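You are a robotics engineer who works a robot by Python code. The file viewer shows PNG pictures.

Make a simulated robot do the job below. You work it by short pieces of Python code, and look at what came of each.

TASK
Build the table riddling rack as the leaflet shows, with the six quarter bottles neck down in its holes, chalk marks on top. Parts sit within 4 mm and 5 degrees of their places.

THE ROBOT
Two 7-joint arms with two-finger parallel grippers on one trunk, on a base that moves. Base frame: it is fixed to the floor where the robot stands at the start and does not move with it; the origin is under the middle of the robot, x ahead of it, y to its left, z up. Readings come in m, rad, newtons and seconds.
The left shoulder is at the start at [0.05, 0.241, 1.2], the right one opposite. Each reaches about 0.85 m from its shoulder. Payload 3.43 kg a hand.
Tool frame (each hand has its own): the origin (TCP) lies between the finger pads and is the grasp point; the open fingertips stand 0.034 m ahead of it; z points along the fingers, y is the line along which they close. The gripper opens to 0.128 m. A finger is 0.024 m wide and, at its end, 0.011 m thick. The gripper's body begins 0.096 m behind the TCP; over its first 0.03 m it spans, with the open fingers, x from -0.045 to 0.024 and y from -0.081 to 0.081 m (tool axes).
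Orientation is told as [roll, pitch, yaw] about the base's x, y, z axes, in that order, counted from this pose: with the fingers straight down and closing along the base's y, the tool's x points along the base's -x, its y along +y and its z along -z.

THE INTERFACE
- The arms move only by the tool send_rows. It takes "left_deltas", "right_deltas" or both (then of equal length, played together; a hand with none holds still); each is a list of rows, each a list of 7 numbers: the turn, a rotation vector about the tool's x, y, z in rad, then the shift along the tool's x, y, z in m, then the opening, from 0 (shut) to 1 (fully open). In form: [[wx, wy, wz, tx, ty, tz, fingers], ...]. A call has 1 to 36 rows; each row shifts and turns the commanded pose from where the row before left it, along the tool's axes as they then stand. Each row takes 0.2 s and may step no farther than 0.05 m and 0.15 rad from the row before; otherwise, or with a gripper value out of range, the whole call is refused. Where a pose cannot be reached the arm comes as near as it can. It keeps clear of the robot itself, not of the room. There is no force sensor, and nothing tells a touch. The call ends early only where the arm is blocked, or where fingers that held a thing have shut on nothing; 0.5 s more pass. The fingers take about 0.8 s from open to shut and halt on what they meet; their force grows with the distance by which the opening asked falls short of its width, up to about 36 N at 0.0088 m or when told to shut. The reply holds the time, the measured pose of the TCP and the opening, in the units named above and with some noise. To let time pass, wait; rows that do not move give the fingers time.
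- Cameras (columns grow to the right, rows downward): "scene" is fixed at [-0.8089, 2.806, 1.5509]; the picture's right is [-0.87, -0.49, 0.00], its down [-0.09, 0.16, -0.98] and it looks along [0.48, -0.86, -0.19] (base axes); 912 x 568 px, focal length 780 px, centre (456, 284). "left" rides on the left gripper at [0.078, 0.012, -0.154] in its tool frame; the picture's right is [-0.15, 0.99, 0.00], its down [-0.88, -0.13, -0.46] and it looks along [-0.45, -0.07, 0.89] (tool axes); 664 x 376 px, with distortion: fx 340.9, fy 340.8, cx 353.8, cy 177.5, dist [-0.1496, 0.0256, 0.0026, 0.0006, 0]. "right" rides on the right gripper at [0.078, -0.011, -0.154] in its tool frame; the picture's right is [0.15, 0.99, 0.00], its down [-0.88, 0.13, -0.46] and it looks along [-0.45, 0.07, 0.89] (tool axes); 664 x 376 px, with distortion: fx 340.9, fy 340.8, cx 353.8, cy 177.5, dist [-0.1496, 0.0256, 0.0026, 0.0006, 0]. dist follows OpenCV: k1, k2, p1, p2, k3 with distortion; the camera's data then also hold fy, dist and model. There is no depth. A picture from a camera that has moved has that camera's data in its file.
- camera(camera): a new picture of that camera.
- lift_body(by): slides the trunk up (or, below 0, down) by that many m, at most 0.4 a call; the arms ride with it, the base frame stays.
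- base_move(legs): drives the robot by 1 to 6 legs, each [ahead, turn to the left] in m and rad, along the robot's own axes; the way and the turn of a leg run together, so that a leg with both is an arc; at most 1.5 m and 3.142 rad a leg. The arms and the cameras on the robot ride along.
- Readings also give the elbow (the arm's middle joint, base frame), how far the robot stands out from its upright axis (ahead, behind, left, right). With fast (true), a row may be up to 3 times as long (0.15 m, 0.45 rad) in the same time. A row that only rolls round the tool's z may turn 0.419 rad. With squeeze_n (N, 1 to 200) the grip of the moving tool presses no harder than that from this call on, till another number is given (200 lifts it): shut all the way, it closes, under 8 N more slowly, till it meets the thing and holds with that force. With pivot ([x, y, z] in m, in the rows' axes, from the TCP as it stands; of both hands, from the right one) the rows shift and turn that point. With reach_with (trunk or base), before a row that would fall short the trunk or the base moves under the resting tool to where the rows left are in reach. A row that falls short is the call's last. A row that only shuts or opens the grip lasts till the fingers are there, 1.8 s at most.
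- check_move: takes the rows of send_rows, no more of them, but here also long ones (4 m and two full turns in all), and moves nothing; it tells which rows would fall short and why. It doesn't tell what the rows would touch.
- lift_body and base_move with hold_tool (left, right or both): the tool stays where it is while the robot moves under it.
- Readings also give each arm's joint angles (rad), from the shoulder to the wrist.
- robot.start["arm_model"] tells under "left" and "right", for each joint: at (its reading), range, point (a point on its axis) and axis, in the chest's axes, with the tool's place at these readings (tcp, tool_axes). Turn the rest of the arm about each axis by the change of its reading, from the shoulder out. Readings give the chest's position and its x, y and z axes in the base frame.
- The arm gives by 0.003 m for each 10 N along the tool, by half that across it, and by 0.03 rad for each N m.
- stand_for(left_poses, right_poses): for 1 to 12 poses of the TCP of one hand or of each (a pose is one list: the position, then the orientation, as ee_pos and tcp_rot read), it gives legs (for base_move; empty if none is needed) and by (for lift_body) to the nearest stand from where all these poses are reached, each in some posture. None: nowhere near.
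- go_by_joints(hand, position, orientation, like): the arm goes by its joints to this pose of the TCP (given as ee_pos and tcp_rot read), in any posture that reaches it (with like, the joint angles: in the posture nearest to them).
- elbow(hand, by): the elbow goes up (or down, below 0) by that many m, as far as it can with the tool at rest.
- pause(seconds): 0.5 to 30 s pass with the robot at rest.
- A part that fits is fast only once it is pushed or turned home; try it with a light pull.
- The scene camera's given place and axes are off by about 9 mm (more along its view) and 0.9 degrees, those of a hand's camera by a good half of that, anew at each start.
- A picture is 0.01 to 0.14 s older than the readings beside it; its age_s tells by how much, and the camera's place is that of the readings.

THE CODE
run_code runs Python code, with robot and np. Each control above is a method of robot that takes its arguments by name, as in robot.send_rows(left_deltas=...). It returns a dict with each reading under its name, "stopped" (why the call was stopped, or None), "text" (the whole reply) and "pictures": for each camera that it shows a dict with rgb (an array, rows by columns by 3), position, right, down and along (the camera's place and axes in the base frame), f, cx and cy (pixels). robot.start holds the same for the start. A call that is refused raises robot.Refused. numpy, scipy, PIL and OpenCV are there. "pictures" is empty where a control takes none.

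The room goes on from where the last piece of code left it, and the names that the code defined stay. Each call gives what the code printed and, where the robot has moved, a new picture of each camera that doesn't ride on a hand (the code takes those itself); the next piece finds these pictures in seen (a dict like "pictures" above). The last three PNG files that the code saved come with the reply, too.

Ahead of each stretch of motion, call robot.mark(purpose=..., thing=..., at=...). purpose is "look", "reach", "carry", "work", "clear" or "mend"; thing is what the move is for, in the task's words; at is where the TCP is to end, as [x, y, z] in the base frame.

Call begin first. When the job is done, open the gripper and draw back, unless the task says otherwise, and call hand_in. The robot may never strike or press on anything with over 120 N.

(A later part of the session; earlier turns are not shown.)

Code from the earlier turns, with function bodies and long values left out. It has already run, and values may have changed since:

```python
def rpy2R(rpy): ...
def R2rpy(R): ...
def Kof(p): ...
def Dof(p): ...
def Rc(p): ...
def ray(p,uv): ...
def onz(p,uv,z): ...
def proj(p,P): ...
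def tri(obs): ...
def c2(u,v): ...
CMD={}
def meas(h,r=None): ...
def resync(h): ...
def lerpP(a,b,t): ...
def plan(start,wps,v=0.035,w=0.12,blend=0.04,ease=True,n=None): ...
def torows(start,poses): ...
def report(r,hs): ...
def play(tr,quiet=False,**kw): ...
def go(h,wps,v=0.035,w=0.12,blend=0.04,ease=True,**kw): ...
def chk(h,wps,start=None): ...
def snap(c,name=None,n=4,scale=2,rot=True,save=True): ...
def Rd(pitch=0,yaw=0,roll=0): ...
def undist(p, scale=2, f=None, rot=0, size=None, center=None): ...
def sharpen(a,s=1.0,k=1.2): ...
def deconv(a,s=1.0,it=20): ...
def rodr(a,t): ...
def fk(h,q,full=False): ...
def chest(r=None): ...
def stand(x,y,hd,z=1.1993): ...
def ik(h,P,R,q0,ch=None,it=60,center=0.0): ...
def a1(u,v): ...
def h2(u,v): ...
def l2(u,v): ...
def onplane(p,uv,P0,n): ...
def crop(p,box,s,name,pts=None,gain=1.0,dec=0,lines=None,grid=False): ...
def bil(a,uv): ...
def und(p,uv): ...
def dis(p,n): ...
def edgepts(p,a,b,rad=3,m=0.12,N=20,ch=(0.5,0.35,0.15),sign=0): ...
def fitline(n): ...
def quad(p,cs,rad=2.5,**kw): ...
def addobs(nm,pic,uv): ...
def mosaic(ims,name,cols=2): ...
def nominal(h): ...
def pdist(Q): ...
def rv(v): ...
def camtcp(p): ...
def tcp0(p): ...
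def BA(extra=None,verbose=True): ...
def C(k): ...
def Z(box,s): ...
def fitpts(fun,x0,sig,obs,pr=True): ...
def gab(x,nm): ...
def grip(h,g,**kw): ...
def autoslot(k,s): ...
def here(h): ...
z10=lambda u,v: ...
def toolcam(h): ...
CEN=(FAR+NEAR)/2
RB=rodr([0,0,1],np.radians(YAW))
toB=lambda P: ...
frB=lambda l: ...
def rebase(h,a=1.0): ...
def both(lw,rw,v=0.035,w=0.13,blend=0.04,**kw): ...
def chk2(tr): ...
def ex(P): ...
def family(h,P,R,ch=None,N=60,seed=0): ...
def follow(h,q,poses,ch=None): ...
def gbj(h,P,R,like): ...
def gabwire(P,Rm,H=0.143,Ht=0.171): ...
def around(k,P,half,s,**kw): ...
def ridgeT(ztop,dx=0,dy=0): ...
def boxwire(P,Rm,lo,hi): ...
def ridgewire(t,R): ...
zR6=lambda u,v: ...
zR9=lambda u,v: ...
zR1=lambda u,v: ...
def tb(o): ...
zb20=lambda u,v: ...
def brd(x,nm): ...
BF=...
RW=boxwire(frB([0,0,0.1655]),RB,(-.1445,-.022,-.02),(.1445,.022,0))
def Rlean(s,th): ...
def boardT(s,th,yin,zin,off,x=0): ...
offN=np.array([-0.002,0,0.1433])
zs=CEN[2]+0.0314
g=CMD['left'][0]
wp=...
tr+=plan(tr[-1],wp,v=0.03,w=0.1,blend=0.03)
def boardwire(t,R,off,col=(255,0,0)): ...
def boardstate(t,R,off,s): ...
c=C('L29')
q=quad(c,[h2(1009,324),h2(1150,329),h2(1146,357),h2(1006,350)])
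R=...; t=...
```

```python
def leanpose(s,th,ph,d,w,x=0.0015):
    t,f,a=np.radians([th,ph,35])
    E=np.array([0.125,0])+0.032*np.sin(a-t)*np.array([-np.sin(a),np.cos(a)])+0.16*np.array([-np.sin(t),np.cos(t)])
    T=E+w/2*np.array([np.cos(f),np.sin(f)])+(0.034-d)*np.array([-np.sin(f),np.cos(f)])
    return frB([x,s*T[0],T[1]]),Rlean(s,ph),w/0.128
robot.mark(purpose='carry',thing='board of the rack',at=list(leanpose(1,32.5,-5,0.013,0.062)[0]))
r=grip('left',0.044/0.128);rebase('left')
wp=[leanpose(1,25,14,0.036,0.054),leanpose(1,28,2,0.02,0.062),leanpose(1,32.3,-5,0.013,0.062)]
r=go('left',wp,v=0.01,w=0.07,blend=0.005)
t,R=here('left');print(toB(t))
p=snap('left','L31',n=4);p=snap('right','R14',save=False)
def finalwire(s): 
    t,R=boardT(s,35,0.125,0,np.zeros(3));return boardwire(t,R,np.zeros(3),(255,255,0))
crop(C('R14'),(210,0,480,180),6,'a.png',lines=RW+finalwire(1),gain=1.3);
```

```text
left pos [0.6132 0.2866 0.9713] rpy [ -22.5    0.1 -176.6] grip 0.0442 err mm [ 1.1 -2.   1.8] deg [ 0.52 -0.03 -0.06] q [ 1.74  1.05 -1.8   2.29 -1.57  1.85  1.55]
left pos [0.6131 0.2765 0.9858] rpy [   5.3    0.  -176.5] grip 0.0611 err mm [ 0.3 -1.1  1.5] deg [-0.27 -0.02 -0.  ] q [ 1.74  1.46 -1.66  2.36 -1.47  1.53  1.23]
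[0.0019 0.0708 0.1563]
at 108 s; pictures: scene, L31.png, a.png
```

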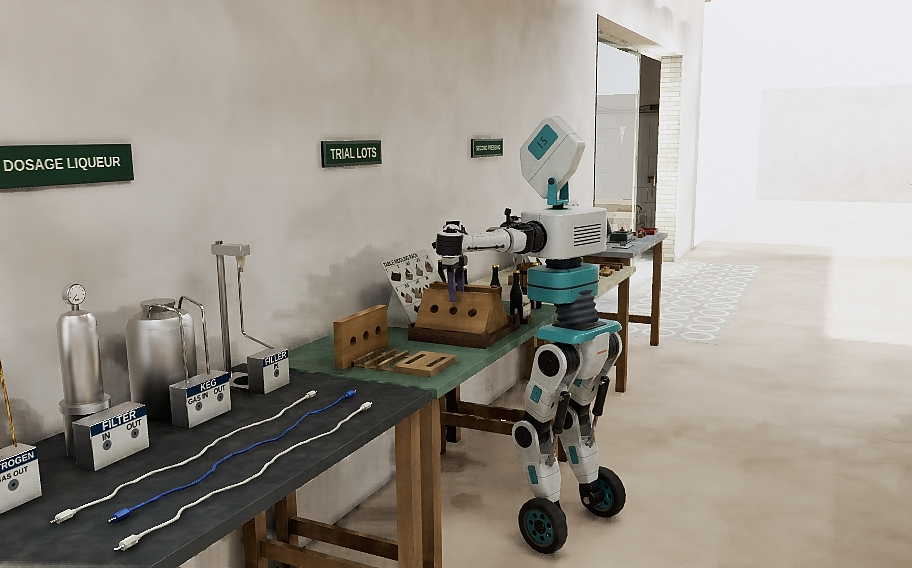

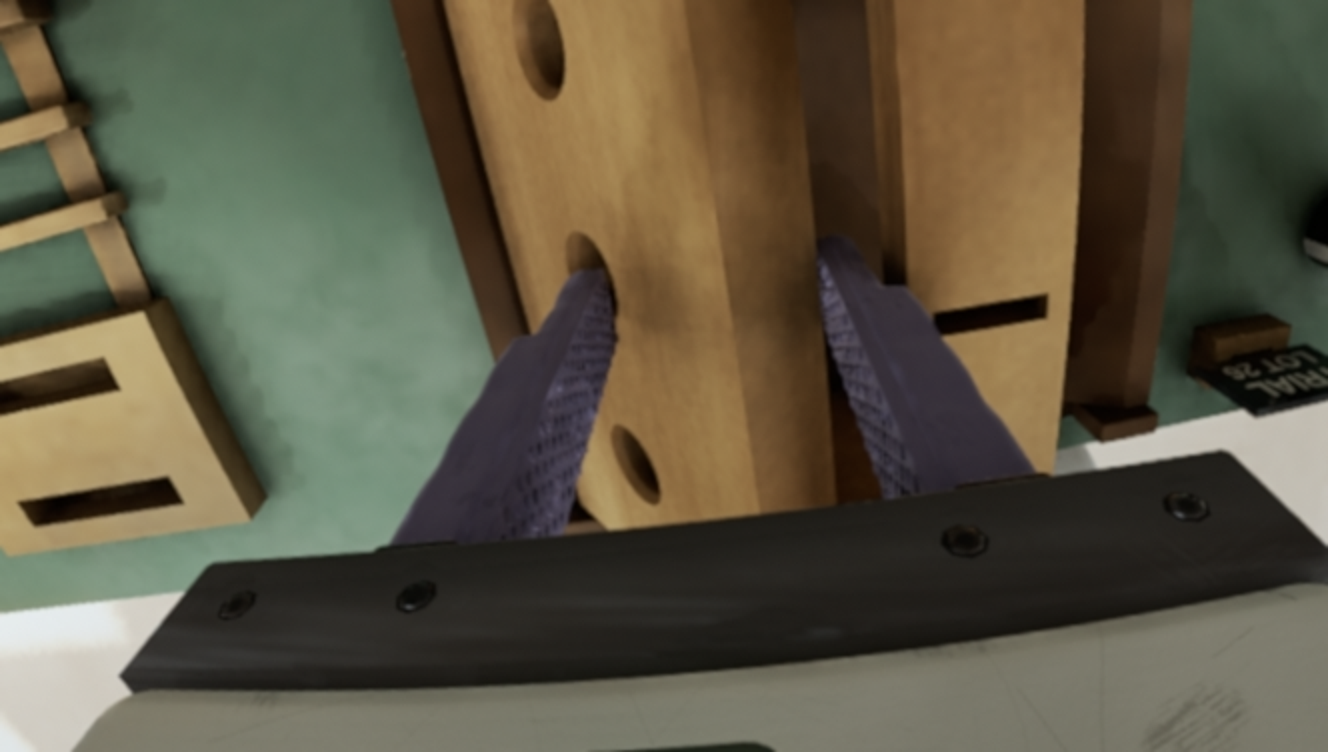

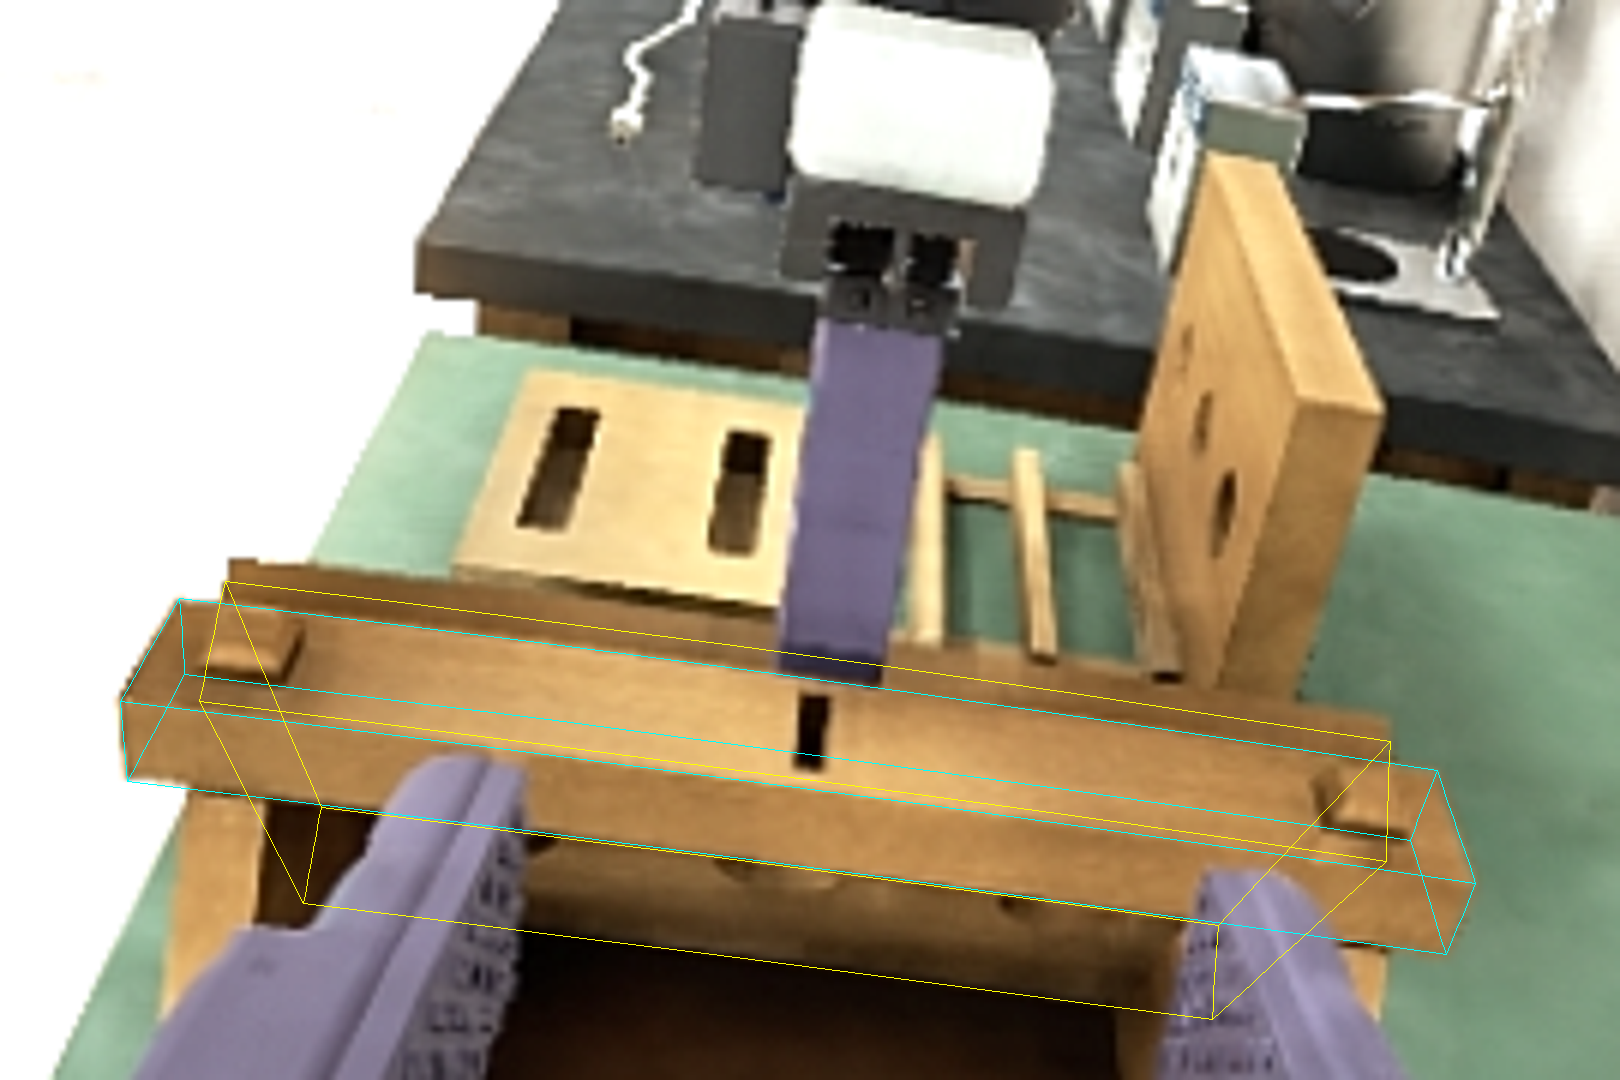

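```python
robot.mark(purpose='clear',thing='board of the rack',at=[0.64,0.36,1.06])
tr=plan(CMD['left'],[leanpose(1,33.2,-5,-0.004,0.062)],v=0.005,ease=False)
tr+=plan(tr[-1],[leanpose(1,33,-5,-0.05,0.062),([0.64,0.36,1.06],Rlean(1,-8))],blend=0.02)
r=play({'left':tr})
p=snap('left','L32',n=8,save=False);p=snap('right','R15',save=False)
def holeP(s,i,depth=0):
    a=np.radians(35);u=np.array([0,-s*np.sin(a),np.cos(a)]);n=np.array([0,s*np.cos(a),np.sin(a)])
    return frB(np.array([0.08*i,s*0.125,0])+0.08*u+(0.032-depth)*n),RB@u,RB@n
def circ(P,a,b,r): 
    t=np.linspace(0,2*np.pi,25);return P+r*(np.outer(np.cos(t),a)+np.outer(np.sin(t),b))
def holewire(s,r=0.018,depth=0): return [(circ(holeP(s,i,depth)[0],RB[:,0],holeP(s,i)[1],r),(255,255,0)) for i in(-1,0,1)]
crop(C('R15'),(210,0,480,180),6,'a.png',lines=RW+finalwire(1),gain=1.3);
crop(C('L32'),(230,0,630,280),4,'b.png',lines=RW+finalwire(1)+holewire(1),gain=1.3,dec=12);
```

```text
left pos [0.6386 0.3626 1.0622] rpy [   8.    -0.1 -176.5] grip 0.0606 err mm [-1.4  2.6  2.2] deg [-0.03  0.11  0.05] q [ 1.84  1.64 -1.48  2.14 -1.3   1.77  0.88]
at 110 s; pictures: scene, a.png, b.png
```

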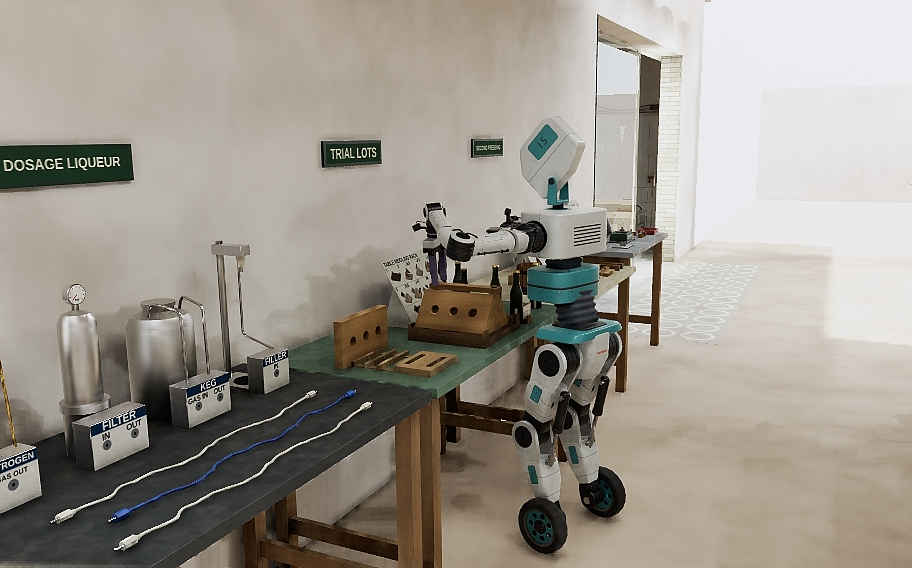

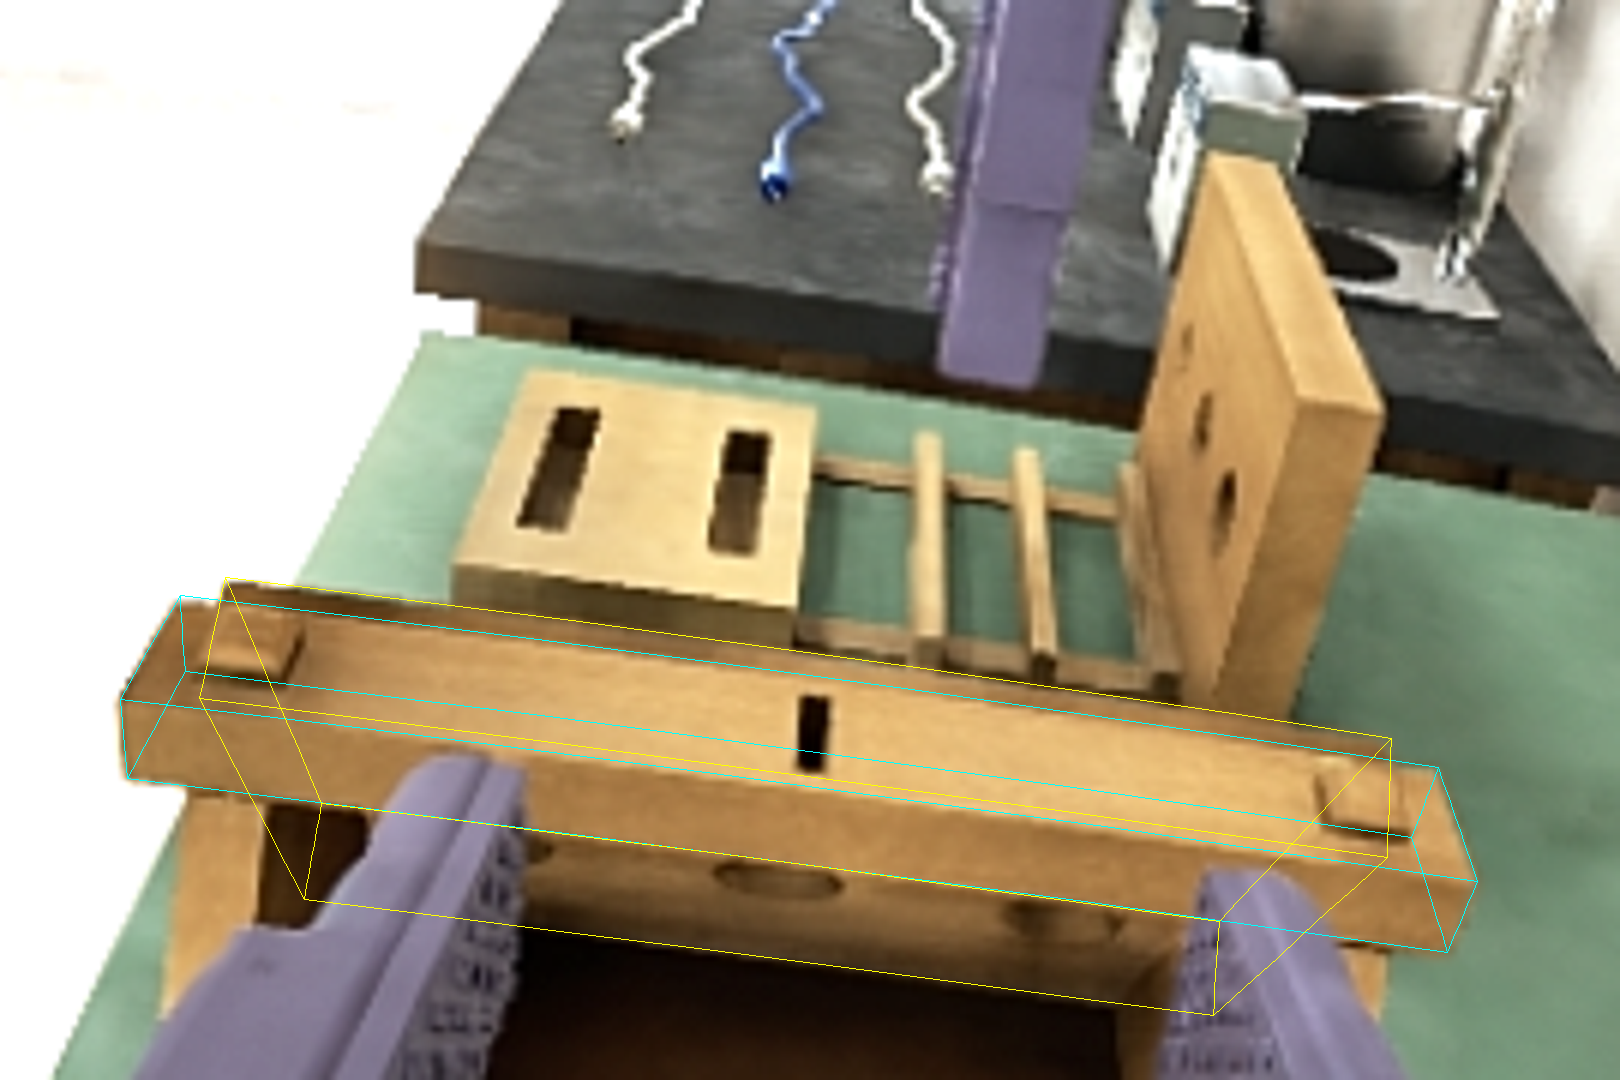

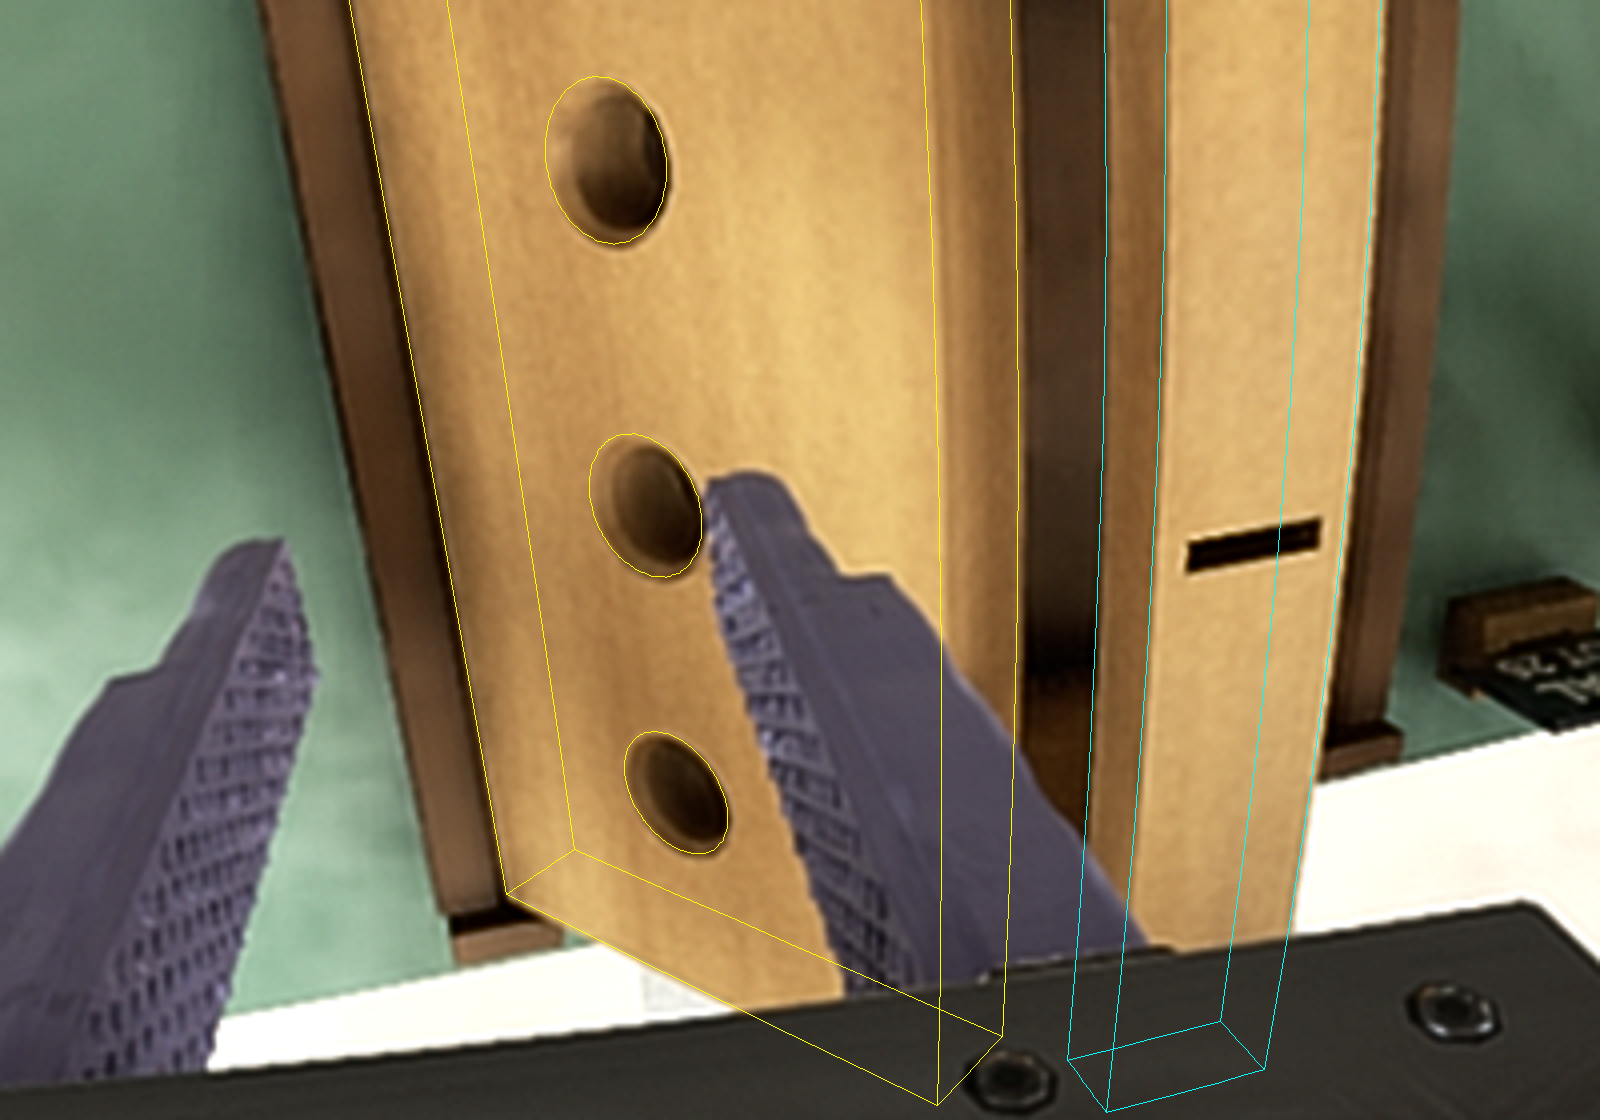

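```python
rebase('left',0.8)
g=np.array([BF['x'],BF['y'],0.946]);Rg=Rd(0,93.45)
wp=[([0.755,0.655,1.05],Rd(0,97),0.5),([g[0],g[1],1.012],Rg)]
tr=plan(CMD['left'],wp,blend=0.02)
if chk2({'left':tr+plan(tr[-1],[(g,),([g[0],g[1],1.0],)])}):
    robot.mark(purpose='reach',thing='board of the rack',at=list(g))
    r=play({'left':tr});p=snap('left','L33',save=False);rebase('left',0.8)
    r=go('left',[(g,Rg,0.42)],v=0.03)
    t,R=here('left');print(t)
    if np.abs(t-g)[:2].max()<0.004:
        r=grip('left',0)
        p=snap('left','L34');c=C('L34')
        offF=c['R'].T@(np.array([BF['x'],BF['y'],0.804])-c['tcp']);print(offF,np.degrees(R2rpy(c['R'])));offF[1]=0
```

```text
21 every row is in reach
left pos [0.7662 0.6745 1.0107] rpy [-0.2  0.2 93.3] grip 0.0635 err mm [-1.4 -1.4 -1.3] deg [-0.16 -0.18 -0.11] q [ 1.81  1.4  -1.68  0.79 -1.62  1.68 -1.85]
left pos [0.768  0.6756 0.9437] rpy [-0.1  0.1 93.3] grip 0.0546 err mm [ 0.4 -0.3 -2.3] deg [-0.11 -0.06 -0.12] q [ 1.62  1.4  -1.72  0.81 -1.49  1.5  -1.84]
[0.768  0.6757 0.9447]
left pos [0.7682 0.6756 0.9438] rpy [ 0.3  0.1 93.4] grip 0.032 err mm [ 0.6 -0.3 -2.2] deg [-0.13  0.28 -0.06] q [ 1.62  1.4  -1.72  0.79 -1.49  1.51 -1.85]
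[-0.001  -0.      0.1397] [ 0.3071  0.0897 93.4366]
at 116 s; pictures: scene, L34.png
```

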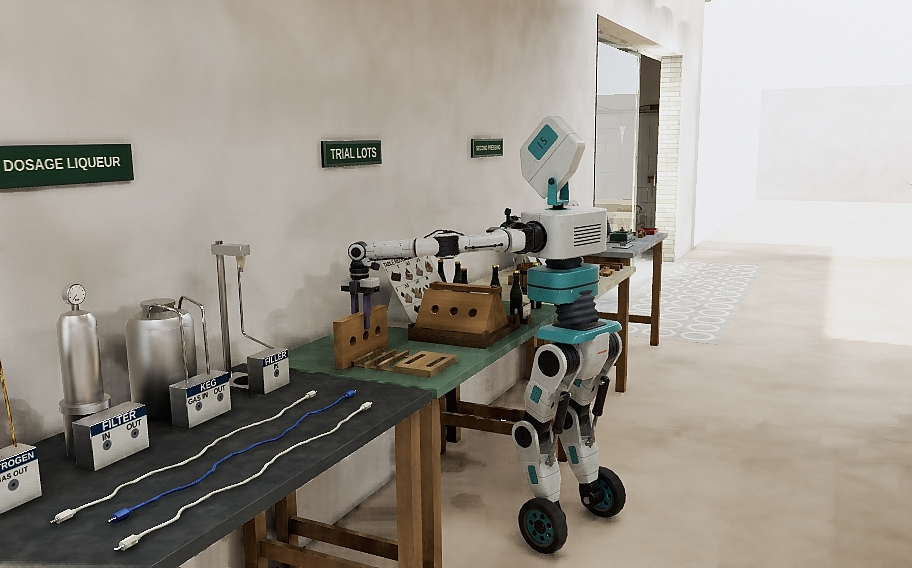

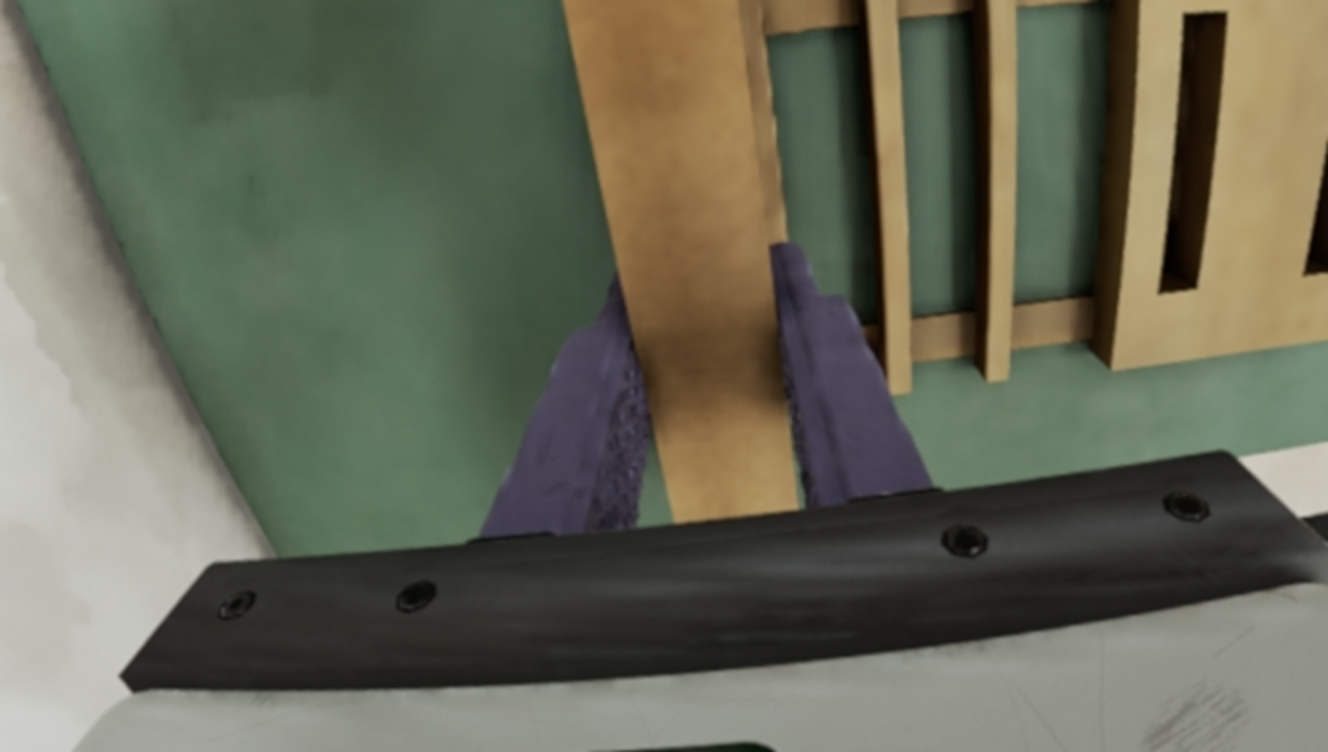

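```python
def sdbox(X,P,R,half):
    q=np.abs((X-P)@R)-half;return np.linalg.norm(np.maximum(q,0),axis=-1)+np.minimum(q.max(-1),0)
def sdgables(X):
    l=toB(X);a=np.radians(35);y=np.abs(l[...,1])
    return np.maximum.reduce([np.abs(np.abs(l[...,0])-0.122)-0.009,(y-0.125)*np.cos(a)+l[...,2]*np.sin(a),l[...,2]-0.145])
def fixedsdf(boards=(1,-1)):
    O={'base':lambda X:sdbox(X,frB([0,0,-0.015]),RB,[.16,.173,.015]),'gables':sdgables,'ridge':lambda X:sdbox(X,frB([0,0,.159]),RB,[.145,.022,.014])}
    for s in(1,-1): O['rail%d'%s]=lambda X,s=s:sdbox(X,frB([0,s*.154,.015]),RB,[.16,.019,.016])
    for s in boards:
        t,R=boardT(s,35,0.125,0,np.array([0,0,0.08]));O['board%d'%s]=lambda X,t=t,R=R:sdbox(X,t,R,[.145,.016,.08])
    return O
def gridbox(lo,hi,st=0.008):
    ax=[np.linspace(a,b,max(2,int(np.ceil((b-a)/st))+1)) for a,b in zip(lo,hi)];G=np.stack(np.meshgrid(*ax,indexing='ij'),-1).reshape(-1,3)
    return G[((np.abs(G-lo)<1e-9)|(np.abs(G-hi)<1e-9)).any(1)]
BP=gridbox((-.145,-.016,-.16),(.145,.016,0))+offF
g=CMD['left'][0]
wp=[([g[0]-0.005,g[1],1.02],),([0.70,0.58,1.06],Rd(0,130)),boardT(-1,28,-0.14,0.19,offF,0.03),boardT(-1,33,0.03,0.205,offF,0.02),boardT(-1,26,0.105,0.13,offF,0),boardT(-1,22,0.123,0.043,offF)]
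tr=plan(CMD['left'],[([g[0],g[1],0.975],)],v=0.01,ease=False)
tr+=plan(tr[-1],wp,v=0.033,w=0.11,blend=0.04)
O=fixedsdf((1,))
for P in tr:
    X=P[0]+BP@P[1].T;d={k:f(X).min() for k,f in O.items()};k=min(d,key=d.get);print(P[0],k,round(d[k],3))
ok=chk2({'left':tr+plan(tr[-1],[boardT(-1,22,0.121,0.0,offF),leanpose(-1,32.3,-5,0.013,0.062),leanpose(-1,33,-5,-0.05,0.062)])})
```

```text
[0.7676 0.6759 0.9557] base 0.143
[0.7676 0.6759 0.9653] base 0.143
[0.7676 0.6759 0.975 ] rail1 0.143
[0.7663 0.6759 0.9863] rail1 0.143
[0.7629 0.6743 1.0084] rail1 0.141
[0.7514 0.6586 1.0259] rail1 0.128
[0.7407 0.6423 1.034 ] rail1 0.116
[0.7301 0.6261 1.0408] rail1 0.106
[0.7195 0.6099 1.0475] rail1 0.1
[0.7093 0.593  1.0548] rail1 0.095
[0.7001 0.5752 1.0629] rail1 0.092
[0.6919 0.5569 1.0717] rail1 0.093
[0.685  0.5382 1.0809] rail1 0.097
[0.6782 0.5195 1.0903] board1 0.104
[0.6715 0.5009 1.0996] board1 0.1
[0.6648 0.4822 1.109 ] board1 0.096
[0.6581 0.4635 1.1183] board1 0.091
[0.6514 0.4449 1.1276] board1 0.087
[0.6447 0.4257 1.137 ] board1 0.081
[0.6382 0.3991 1.1465] board1 0.071
[0.635  0.3675 1.1523] board1 0.061
[0.6348 0.3352 1.1545] ridge 0.045
[0.6347 0.3029 1.1565] ridge 0.03
[0.6346 0.2706 1.1582] ridge 0.029
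[0.6331 0.2388 1.1529] ridge 0.024
[0.6299 0.2102 1.1382] ridge 0.032
[0.6258 0.1844 1.1191] ridge 0.04
[0.6224 0.1604 1.0977] ridge 0.049
[0.6209 0.1426 1.0708] gables 0.048
[0.6212 0.1315 1.0405] gables 0.037
[0.6216 0.1245 1.0189] rail-1 0.027
[0.6218 0.121  1.0081] rail-1 0.016
40 every row is in reach
at 116 s; pictures: scene
```

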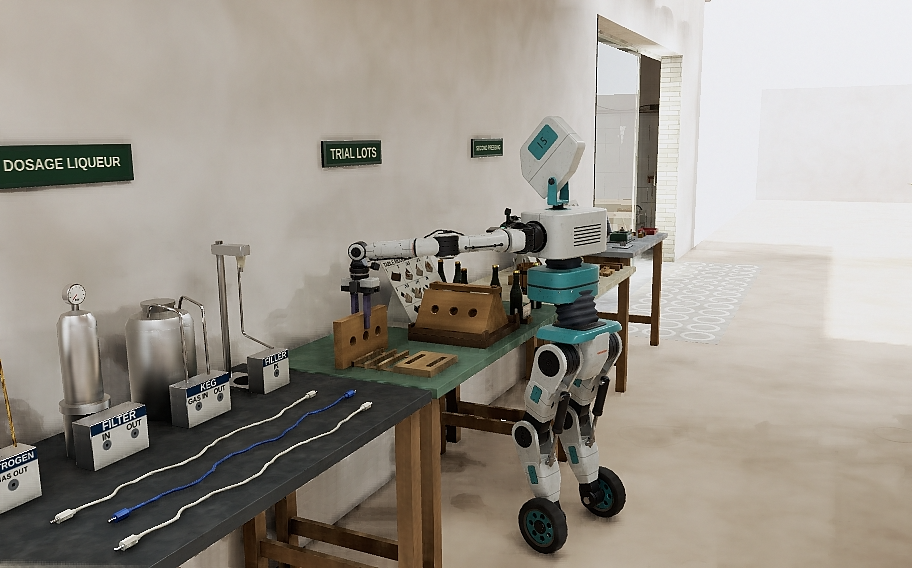

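```python
wp=[([g[0]-0.005,g[1],1.02],),([0.70,0.58,1.06],Rd(0,130)),boardT(-1,26,-0.14,0.195,offF,0.03),boardT(-1,31,0.035,0.215,offF,0.02),boardT(-1,26,0.105,0.13,offF,0),boardT(-1,22,0.123,0.045,offF)]
tr=plan(CMD['left'],[([g[0],g[1],0.975],)],v=0.01,ease=False)
tr+=plan(tr[-1],wp,v=0.033,w=0.11,blend=0.04)
if chk2({'left':tr}):
    robot.mark(purpose='carry',thing='board of the rack',at=list(boardT(-1,22,0.121,0.006,offF)[0]))
    r=play({'left':tr})
    p=snap('left','L35',n=6);p=snap('right','R16',save=False)
    c=C('L35');boardstate(c['tcp'],c['R'],offF,-1)
    crop(C('R16'),(160,20,520,300),5,'a.png',lines=RW+boardwire(c['tcp'],c['R'],offF),gain=1.3);
```

```text
32 every row is in reach
left pos [0.6259 0.1199 1.0088] rpy [  21.4   -0.2 -176.6] grip 0.032 err mm [ 4.1 -1.1 -1.3] deg [ 0.61  0.27 -0.12] q [ 1.55  1.1  -1.44  2.28 -1.48  1.29  1.51]
inner bottom edge [ 0.0027 -0.1228  0.043 ] ends [ 0.1477 -0.1231  0.0422] [-0.1423 -0.1225  0.0437] tilt 21.421065670663573
at 123 s; pictures: scene, L35.png, a.png
```

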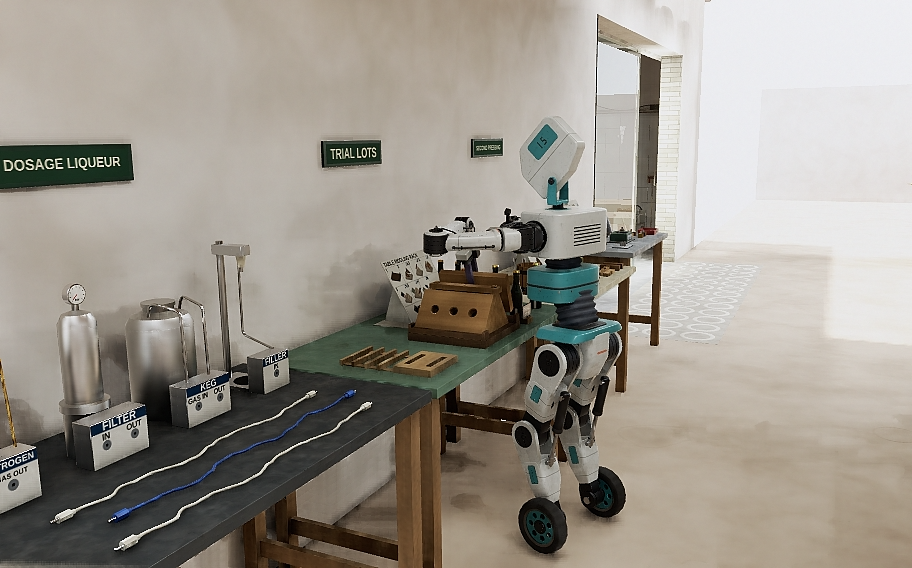

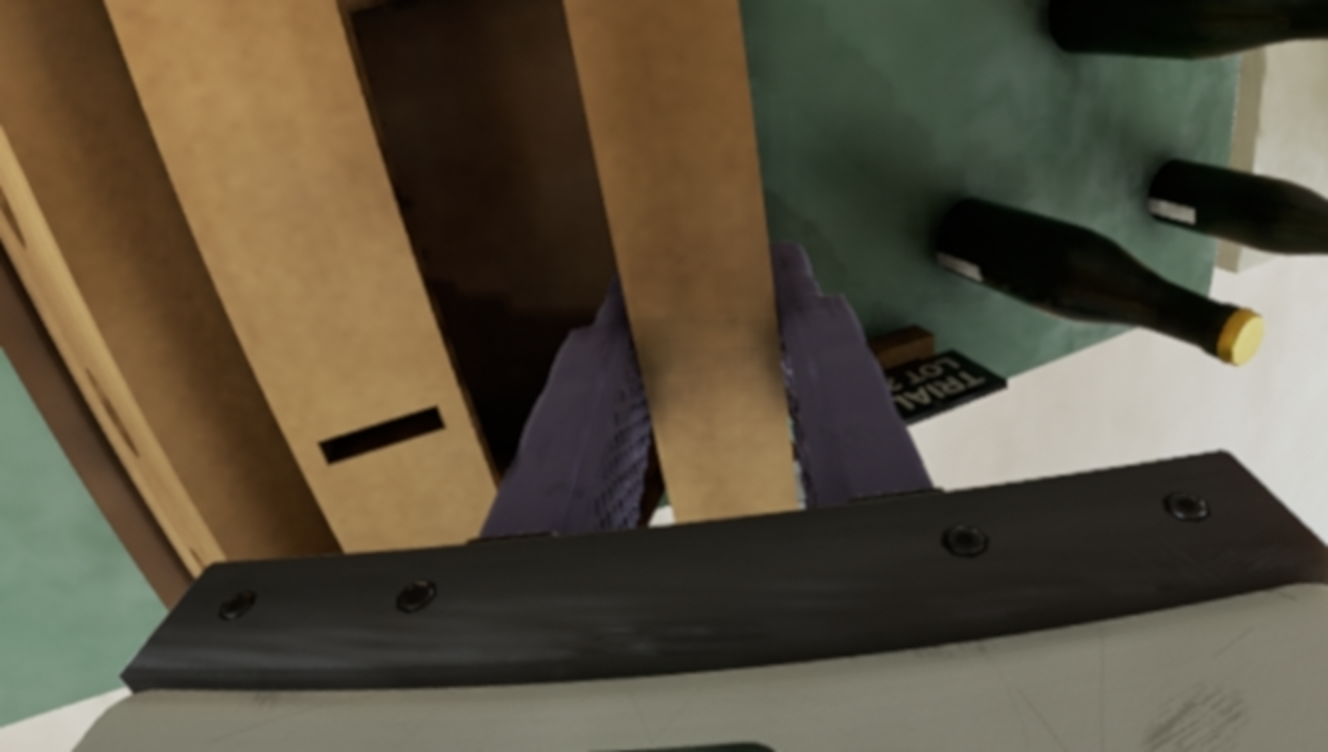

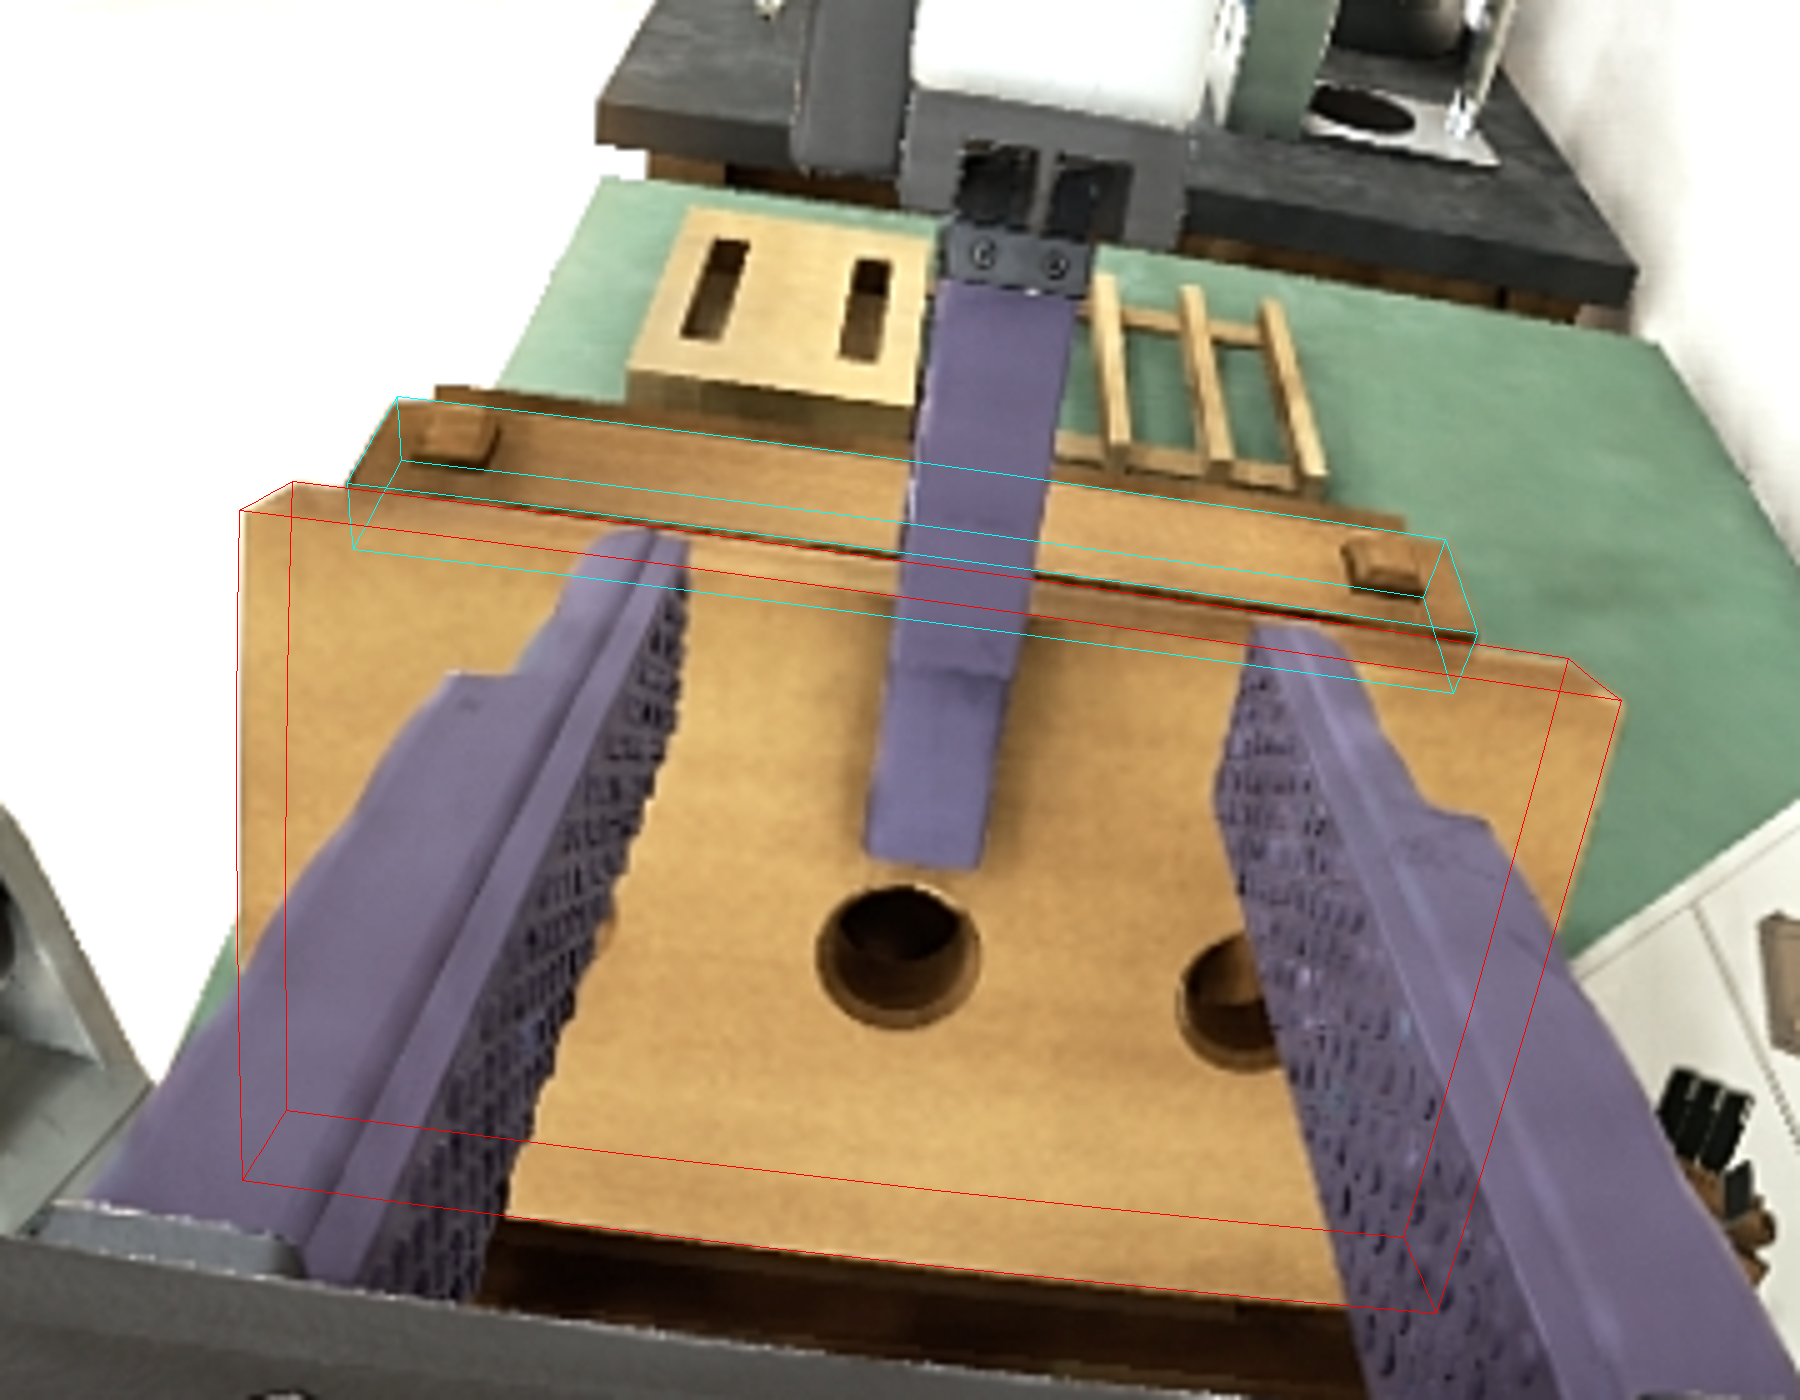

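```python
rebase('left')
r=go('left',[boardT(-1,22,0.1225,0.033,offF,-0.0003)],v=0.007)
t,R=here('left');boardstate(t,R,offF,-1)
xe=toB(t+R@offF)[0]
if abs(xe+0.0005)<0.0012:
    r=go('left',[boardT(-1,22,0.122,0.016,offF,-0.0003)],v=0.007)
    t,R=here('left');boardstate(t,R,offF,-1)
    if abs(t[2]-CMD['left'][0][2])<0.003:
        r=go('left',[boardT(-1,22,0.1212,0.001,offF,-0.0003)],v=0.005)
        t,R=here('left');boardstate(t,R,offF,-1)
p=snap('right','R17',save=False)
crop(C('R17'),(160,20,520,300),4,'a.png',lines=RW+boardwire(t,R,offF),gain=1.3);
```

```text
left pos [0.6215 0.1205 1.0005] rpy [  22.3    0.1 -176.6] grip 0.032 err mm [ 0.  -1.   2.4] deg [-0.28 -0.13 -0.06] q [ 1.52  1.12 -1.44  2.3  -1.51  1.26  1.52]
inner bottom edge [ 0.0003 -0.124   0.0352] ends [ 0.1453 -0.1241  0.0354] [-0.1447 -0.124   0.035 ] tilt 22.293136313768134
left pos [0.6198 0.1212 0.9822] rpy [  22.3    0.1 -176.6] grip 0.032 err mm [-1.6 -0.8  1.1] deg [-0.28 -0.13 -0.06] q [ 1.48  1.12 -1.47  2.31 -1.56  1.23  1.52]
inner bottom edge [-0.0012 -0.1235  0.0176] ends [ 0.1438 -0.1236  0.0179] [-0.1462 -0.1234  0.0174] tilt 22.289315580192707
left pos [0.6203 0.1244 0.9721] rpy [  23.     0.  -176.5] grip 0.032 err mm [-1.1  1.6  6. ] deg [-1.03 -0.06  0.05] q [ 1.45  1.14 -1.48  2.31 -1.6   1.19  1.5 ]
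inner bottom edge [-0.0012 -0.1217  0.0072] ends [ 0.1438 -0.1216  0.0073] [-0.1462 -0.1219  0.0071] tilt 22.94952537439409
at 127 s; pictures: scene, a.png
```

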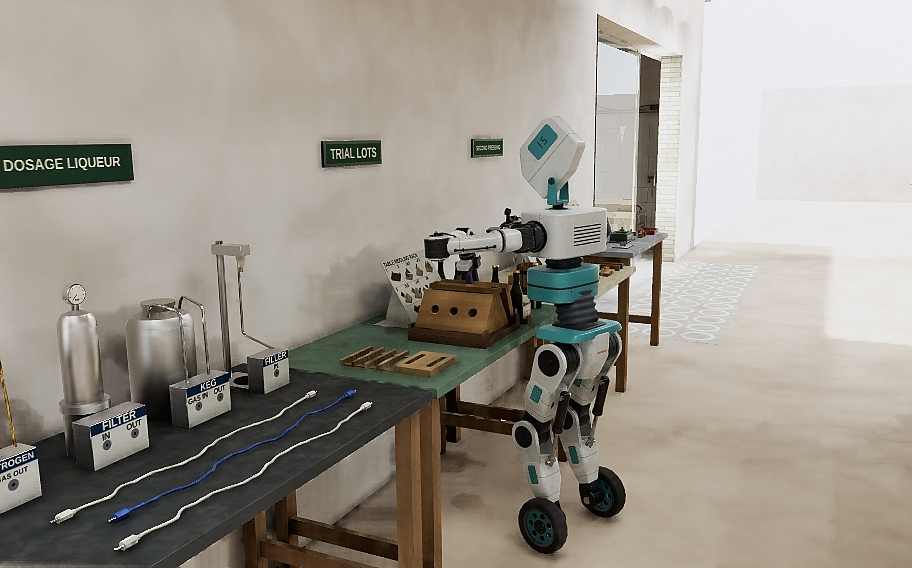

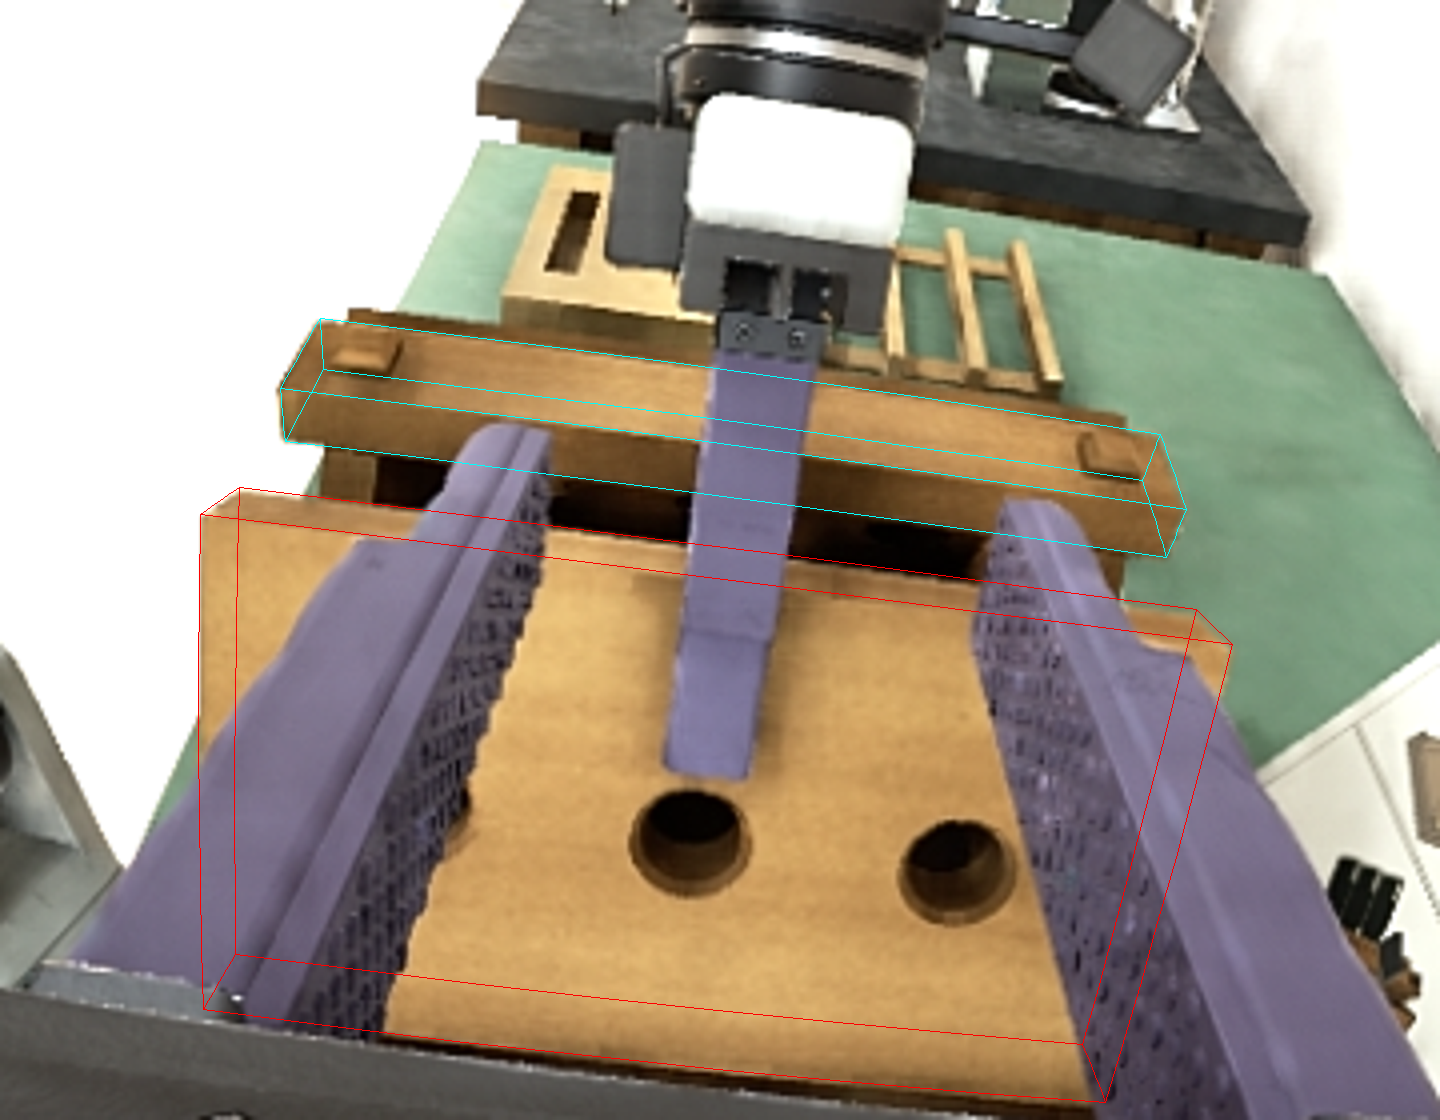

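```python
robot.mark(purpose='carry',thing='board of the rack',at=list(leanpose(-1,32.5,-5,0.013,0.062)[0]))
r=grip('left',0.044/0.128);rebase('left')
wp=[leanpose(-1,25,14,0.037,0.054,0),leanpose(-1,28,2,0.021,0.062,0),leanpose(-1,32.2,-5,0.014,0.062,0)]
r=go('left',wp,v=0.01,w=0.07,blend=0.005)
t,R=here('left');print(toB(t))
if abs(toB(t)[1]+0.071)<0.003:
    robot.mark(purpose='clear',thing='board of the rack',at=[0.62,0.17,1.07])
    tr=plan(CMD['left'],[leanpose(-1,33.0,-5,-0.004,0.062,0)],v=0.005,ease=False)
    tr+=plan(tr[-1],[leanpose(-1,33,-4,-0.05,0.062,0),([0.62,0.16,1.07],Rlean(1,0))],blend=0.01)
    r=play({'left':tr})
p=snap('left','L36',n=8,save=False);p=snap('right','R18',save=False)
crop(C('R18'),(160,20,520,300),4,'a.png',lines=RW+finalwire(-1)+holewire(-1),gain=1.3);
crop(C('L36'),(160,0,664,280),3,'b.png',lines=RW+finalwire(1)+finalwire(-1)+holewire(-1),gain=1.3,dec=12);
```

```text
left pos [0.621  0.1212 0.9681] rpy [  22.9    0.1 -176.5] grip 0.0444 err mm [-0.4 -1.6  2. ] deg [-0.85 -0.17  0.05] q [ 1.44  1.13 -1.48  2.31 -1.61  1.19  1.51]
left pos [0.6193 0.1369 0.9836] rpy [  -5.5    0.2 -176.6] grip 0.0615 err mm [-0.6  1.9  0.1] deg [ 0.51 -0.14 -0.12] q [ 1.63  0.76 -1.57  2.15 -1.5   1.67  1.72]
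[-0.0009 -0.069   0.1541]
left pos [0.6188 0.1601 1.0691] rpy [  -0.3    0.3 -176.5] grip 0.0607 err mm [-1.2  0.1 -0.9] deg [ 0.31 -0.33 -0.  ] q [ 1.78  0.9  -1.43  2.17 -1.29  1.75  1.64]
at 132 s; pictures: scene, a.png, b.png
```

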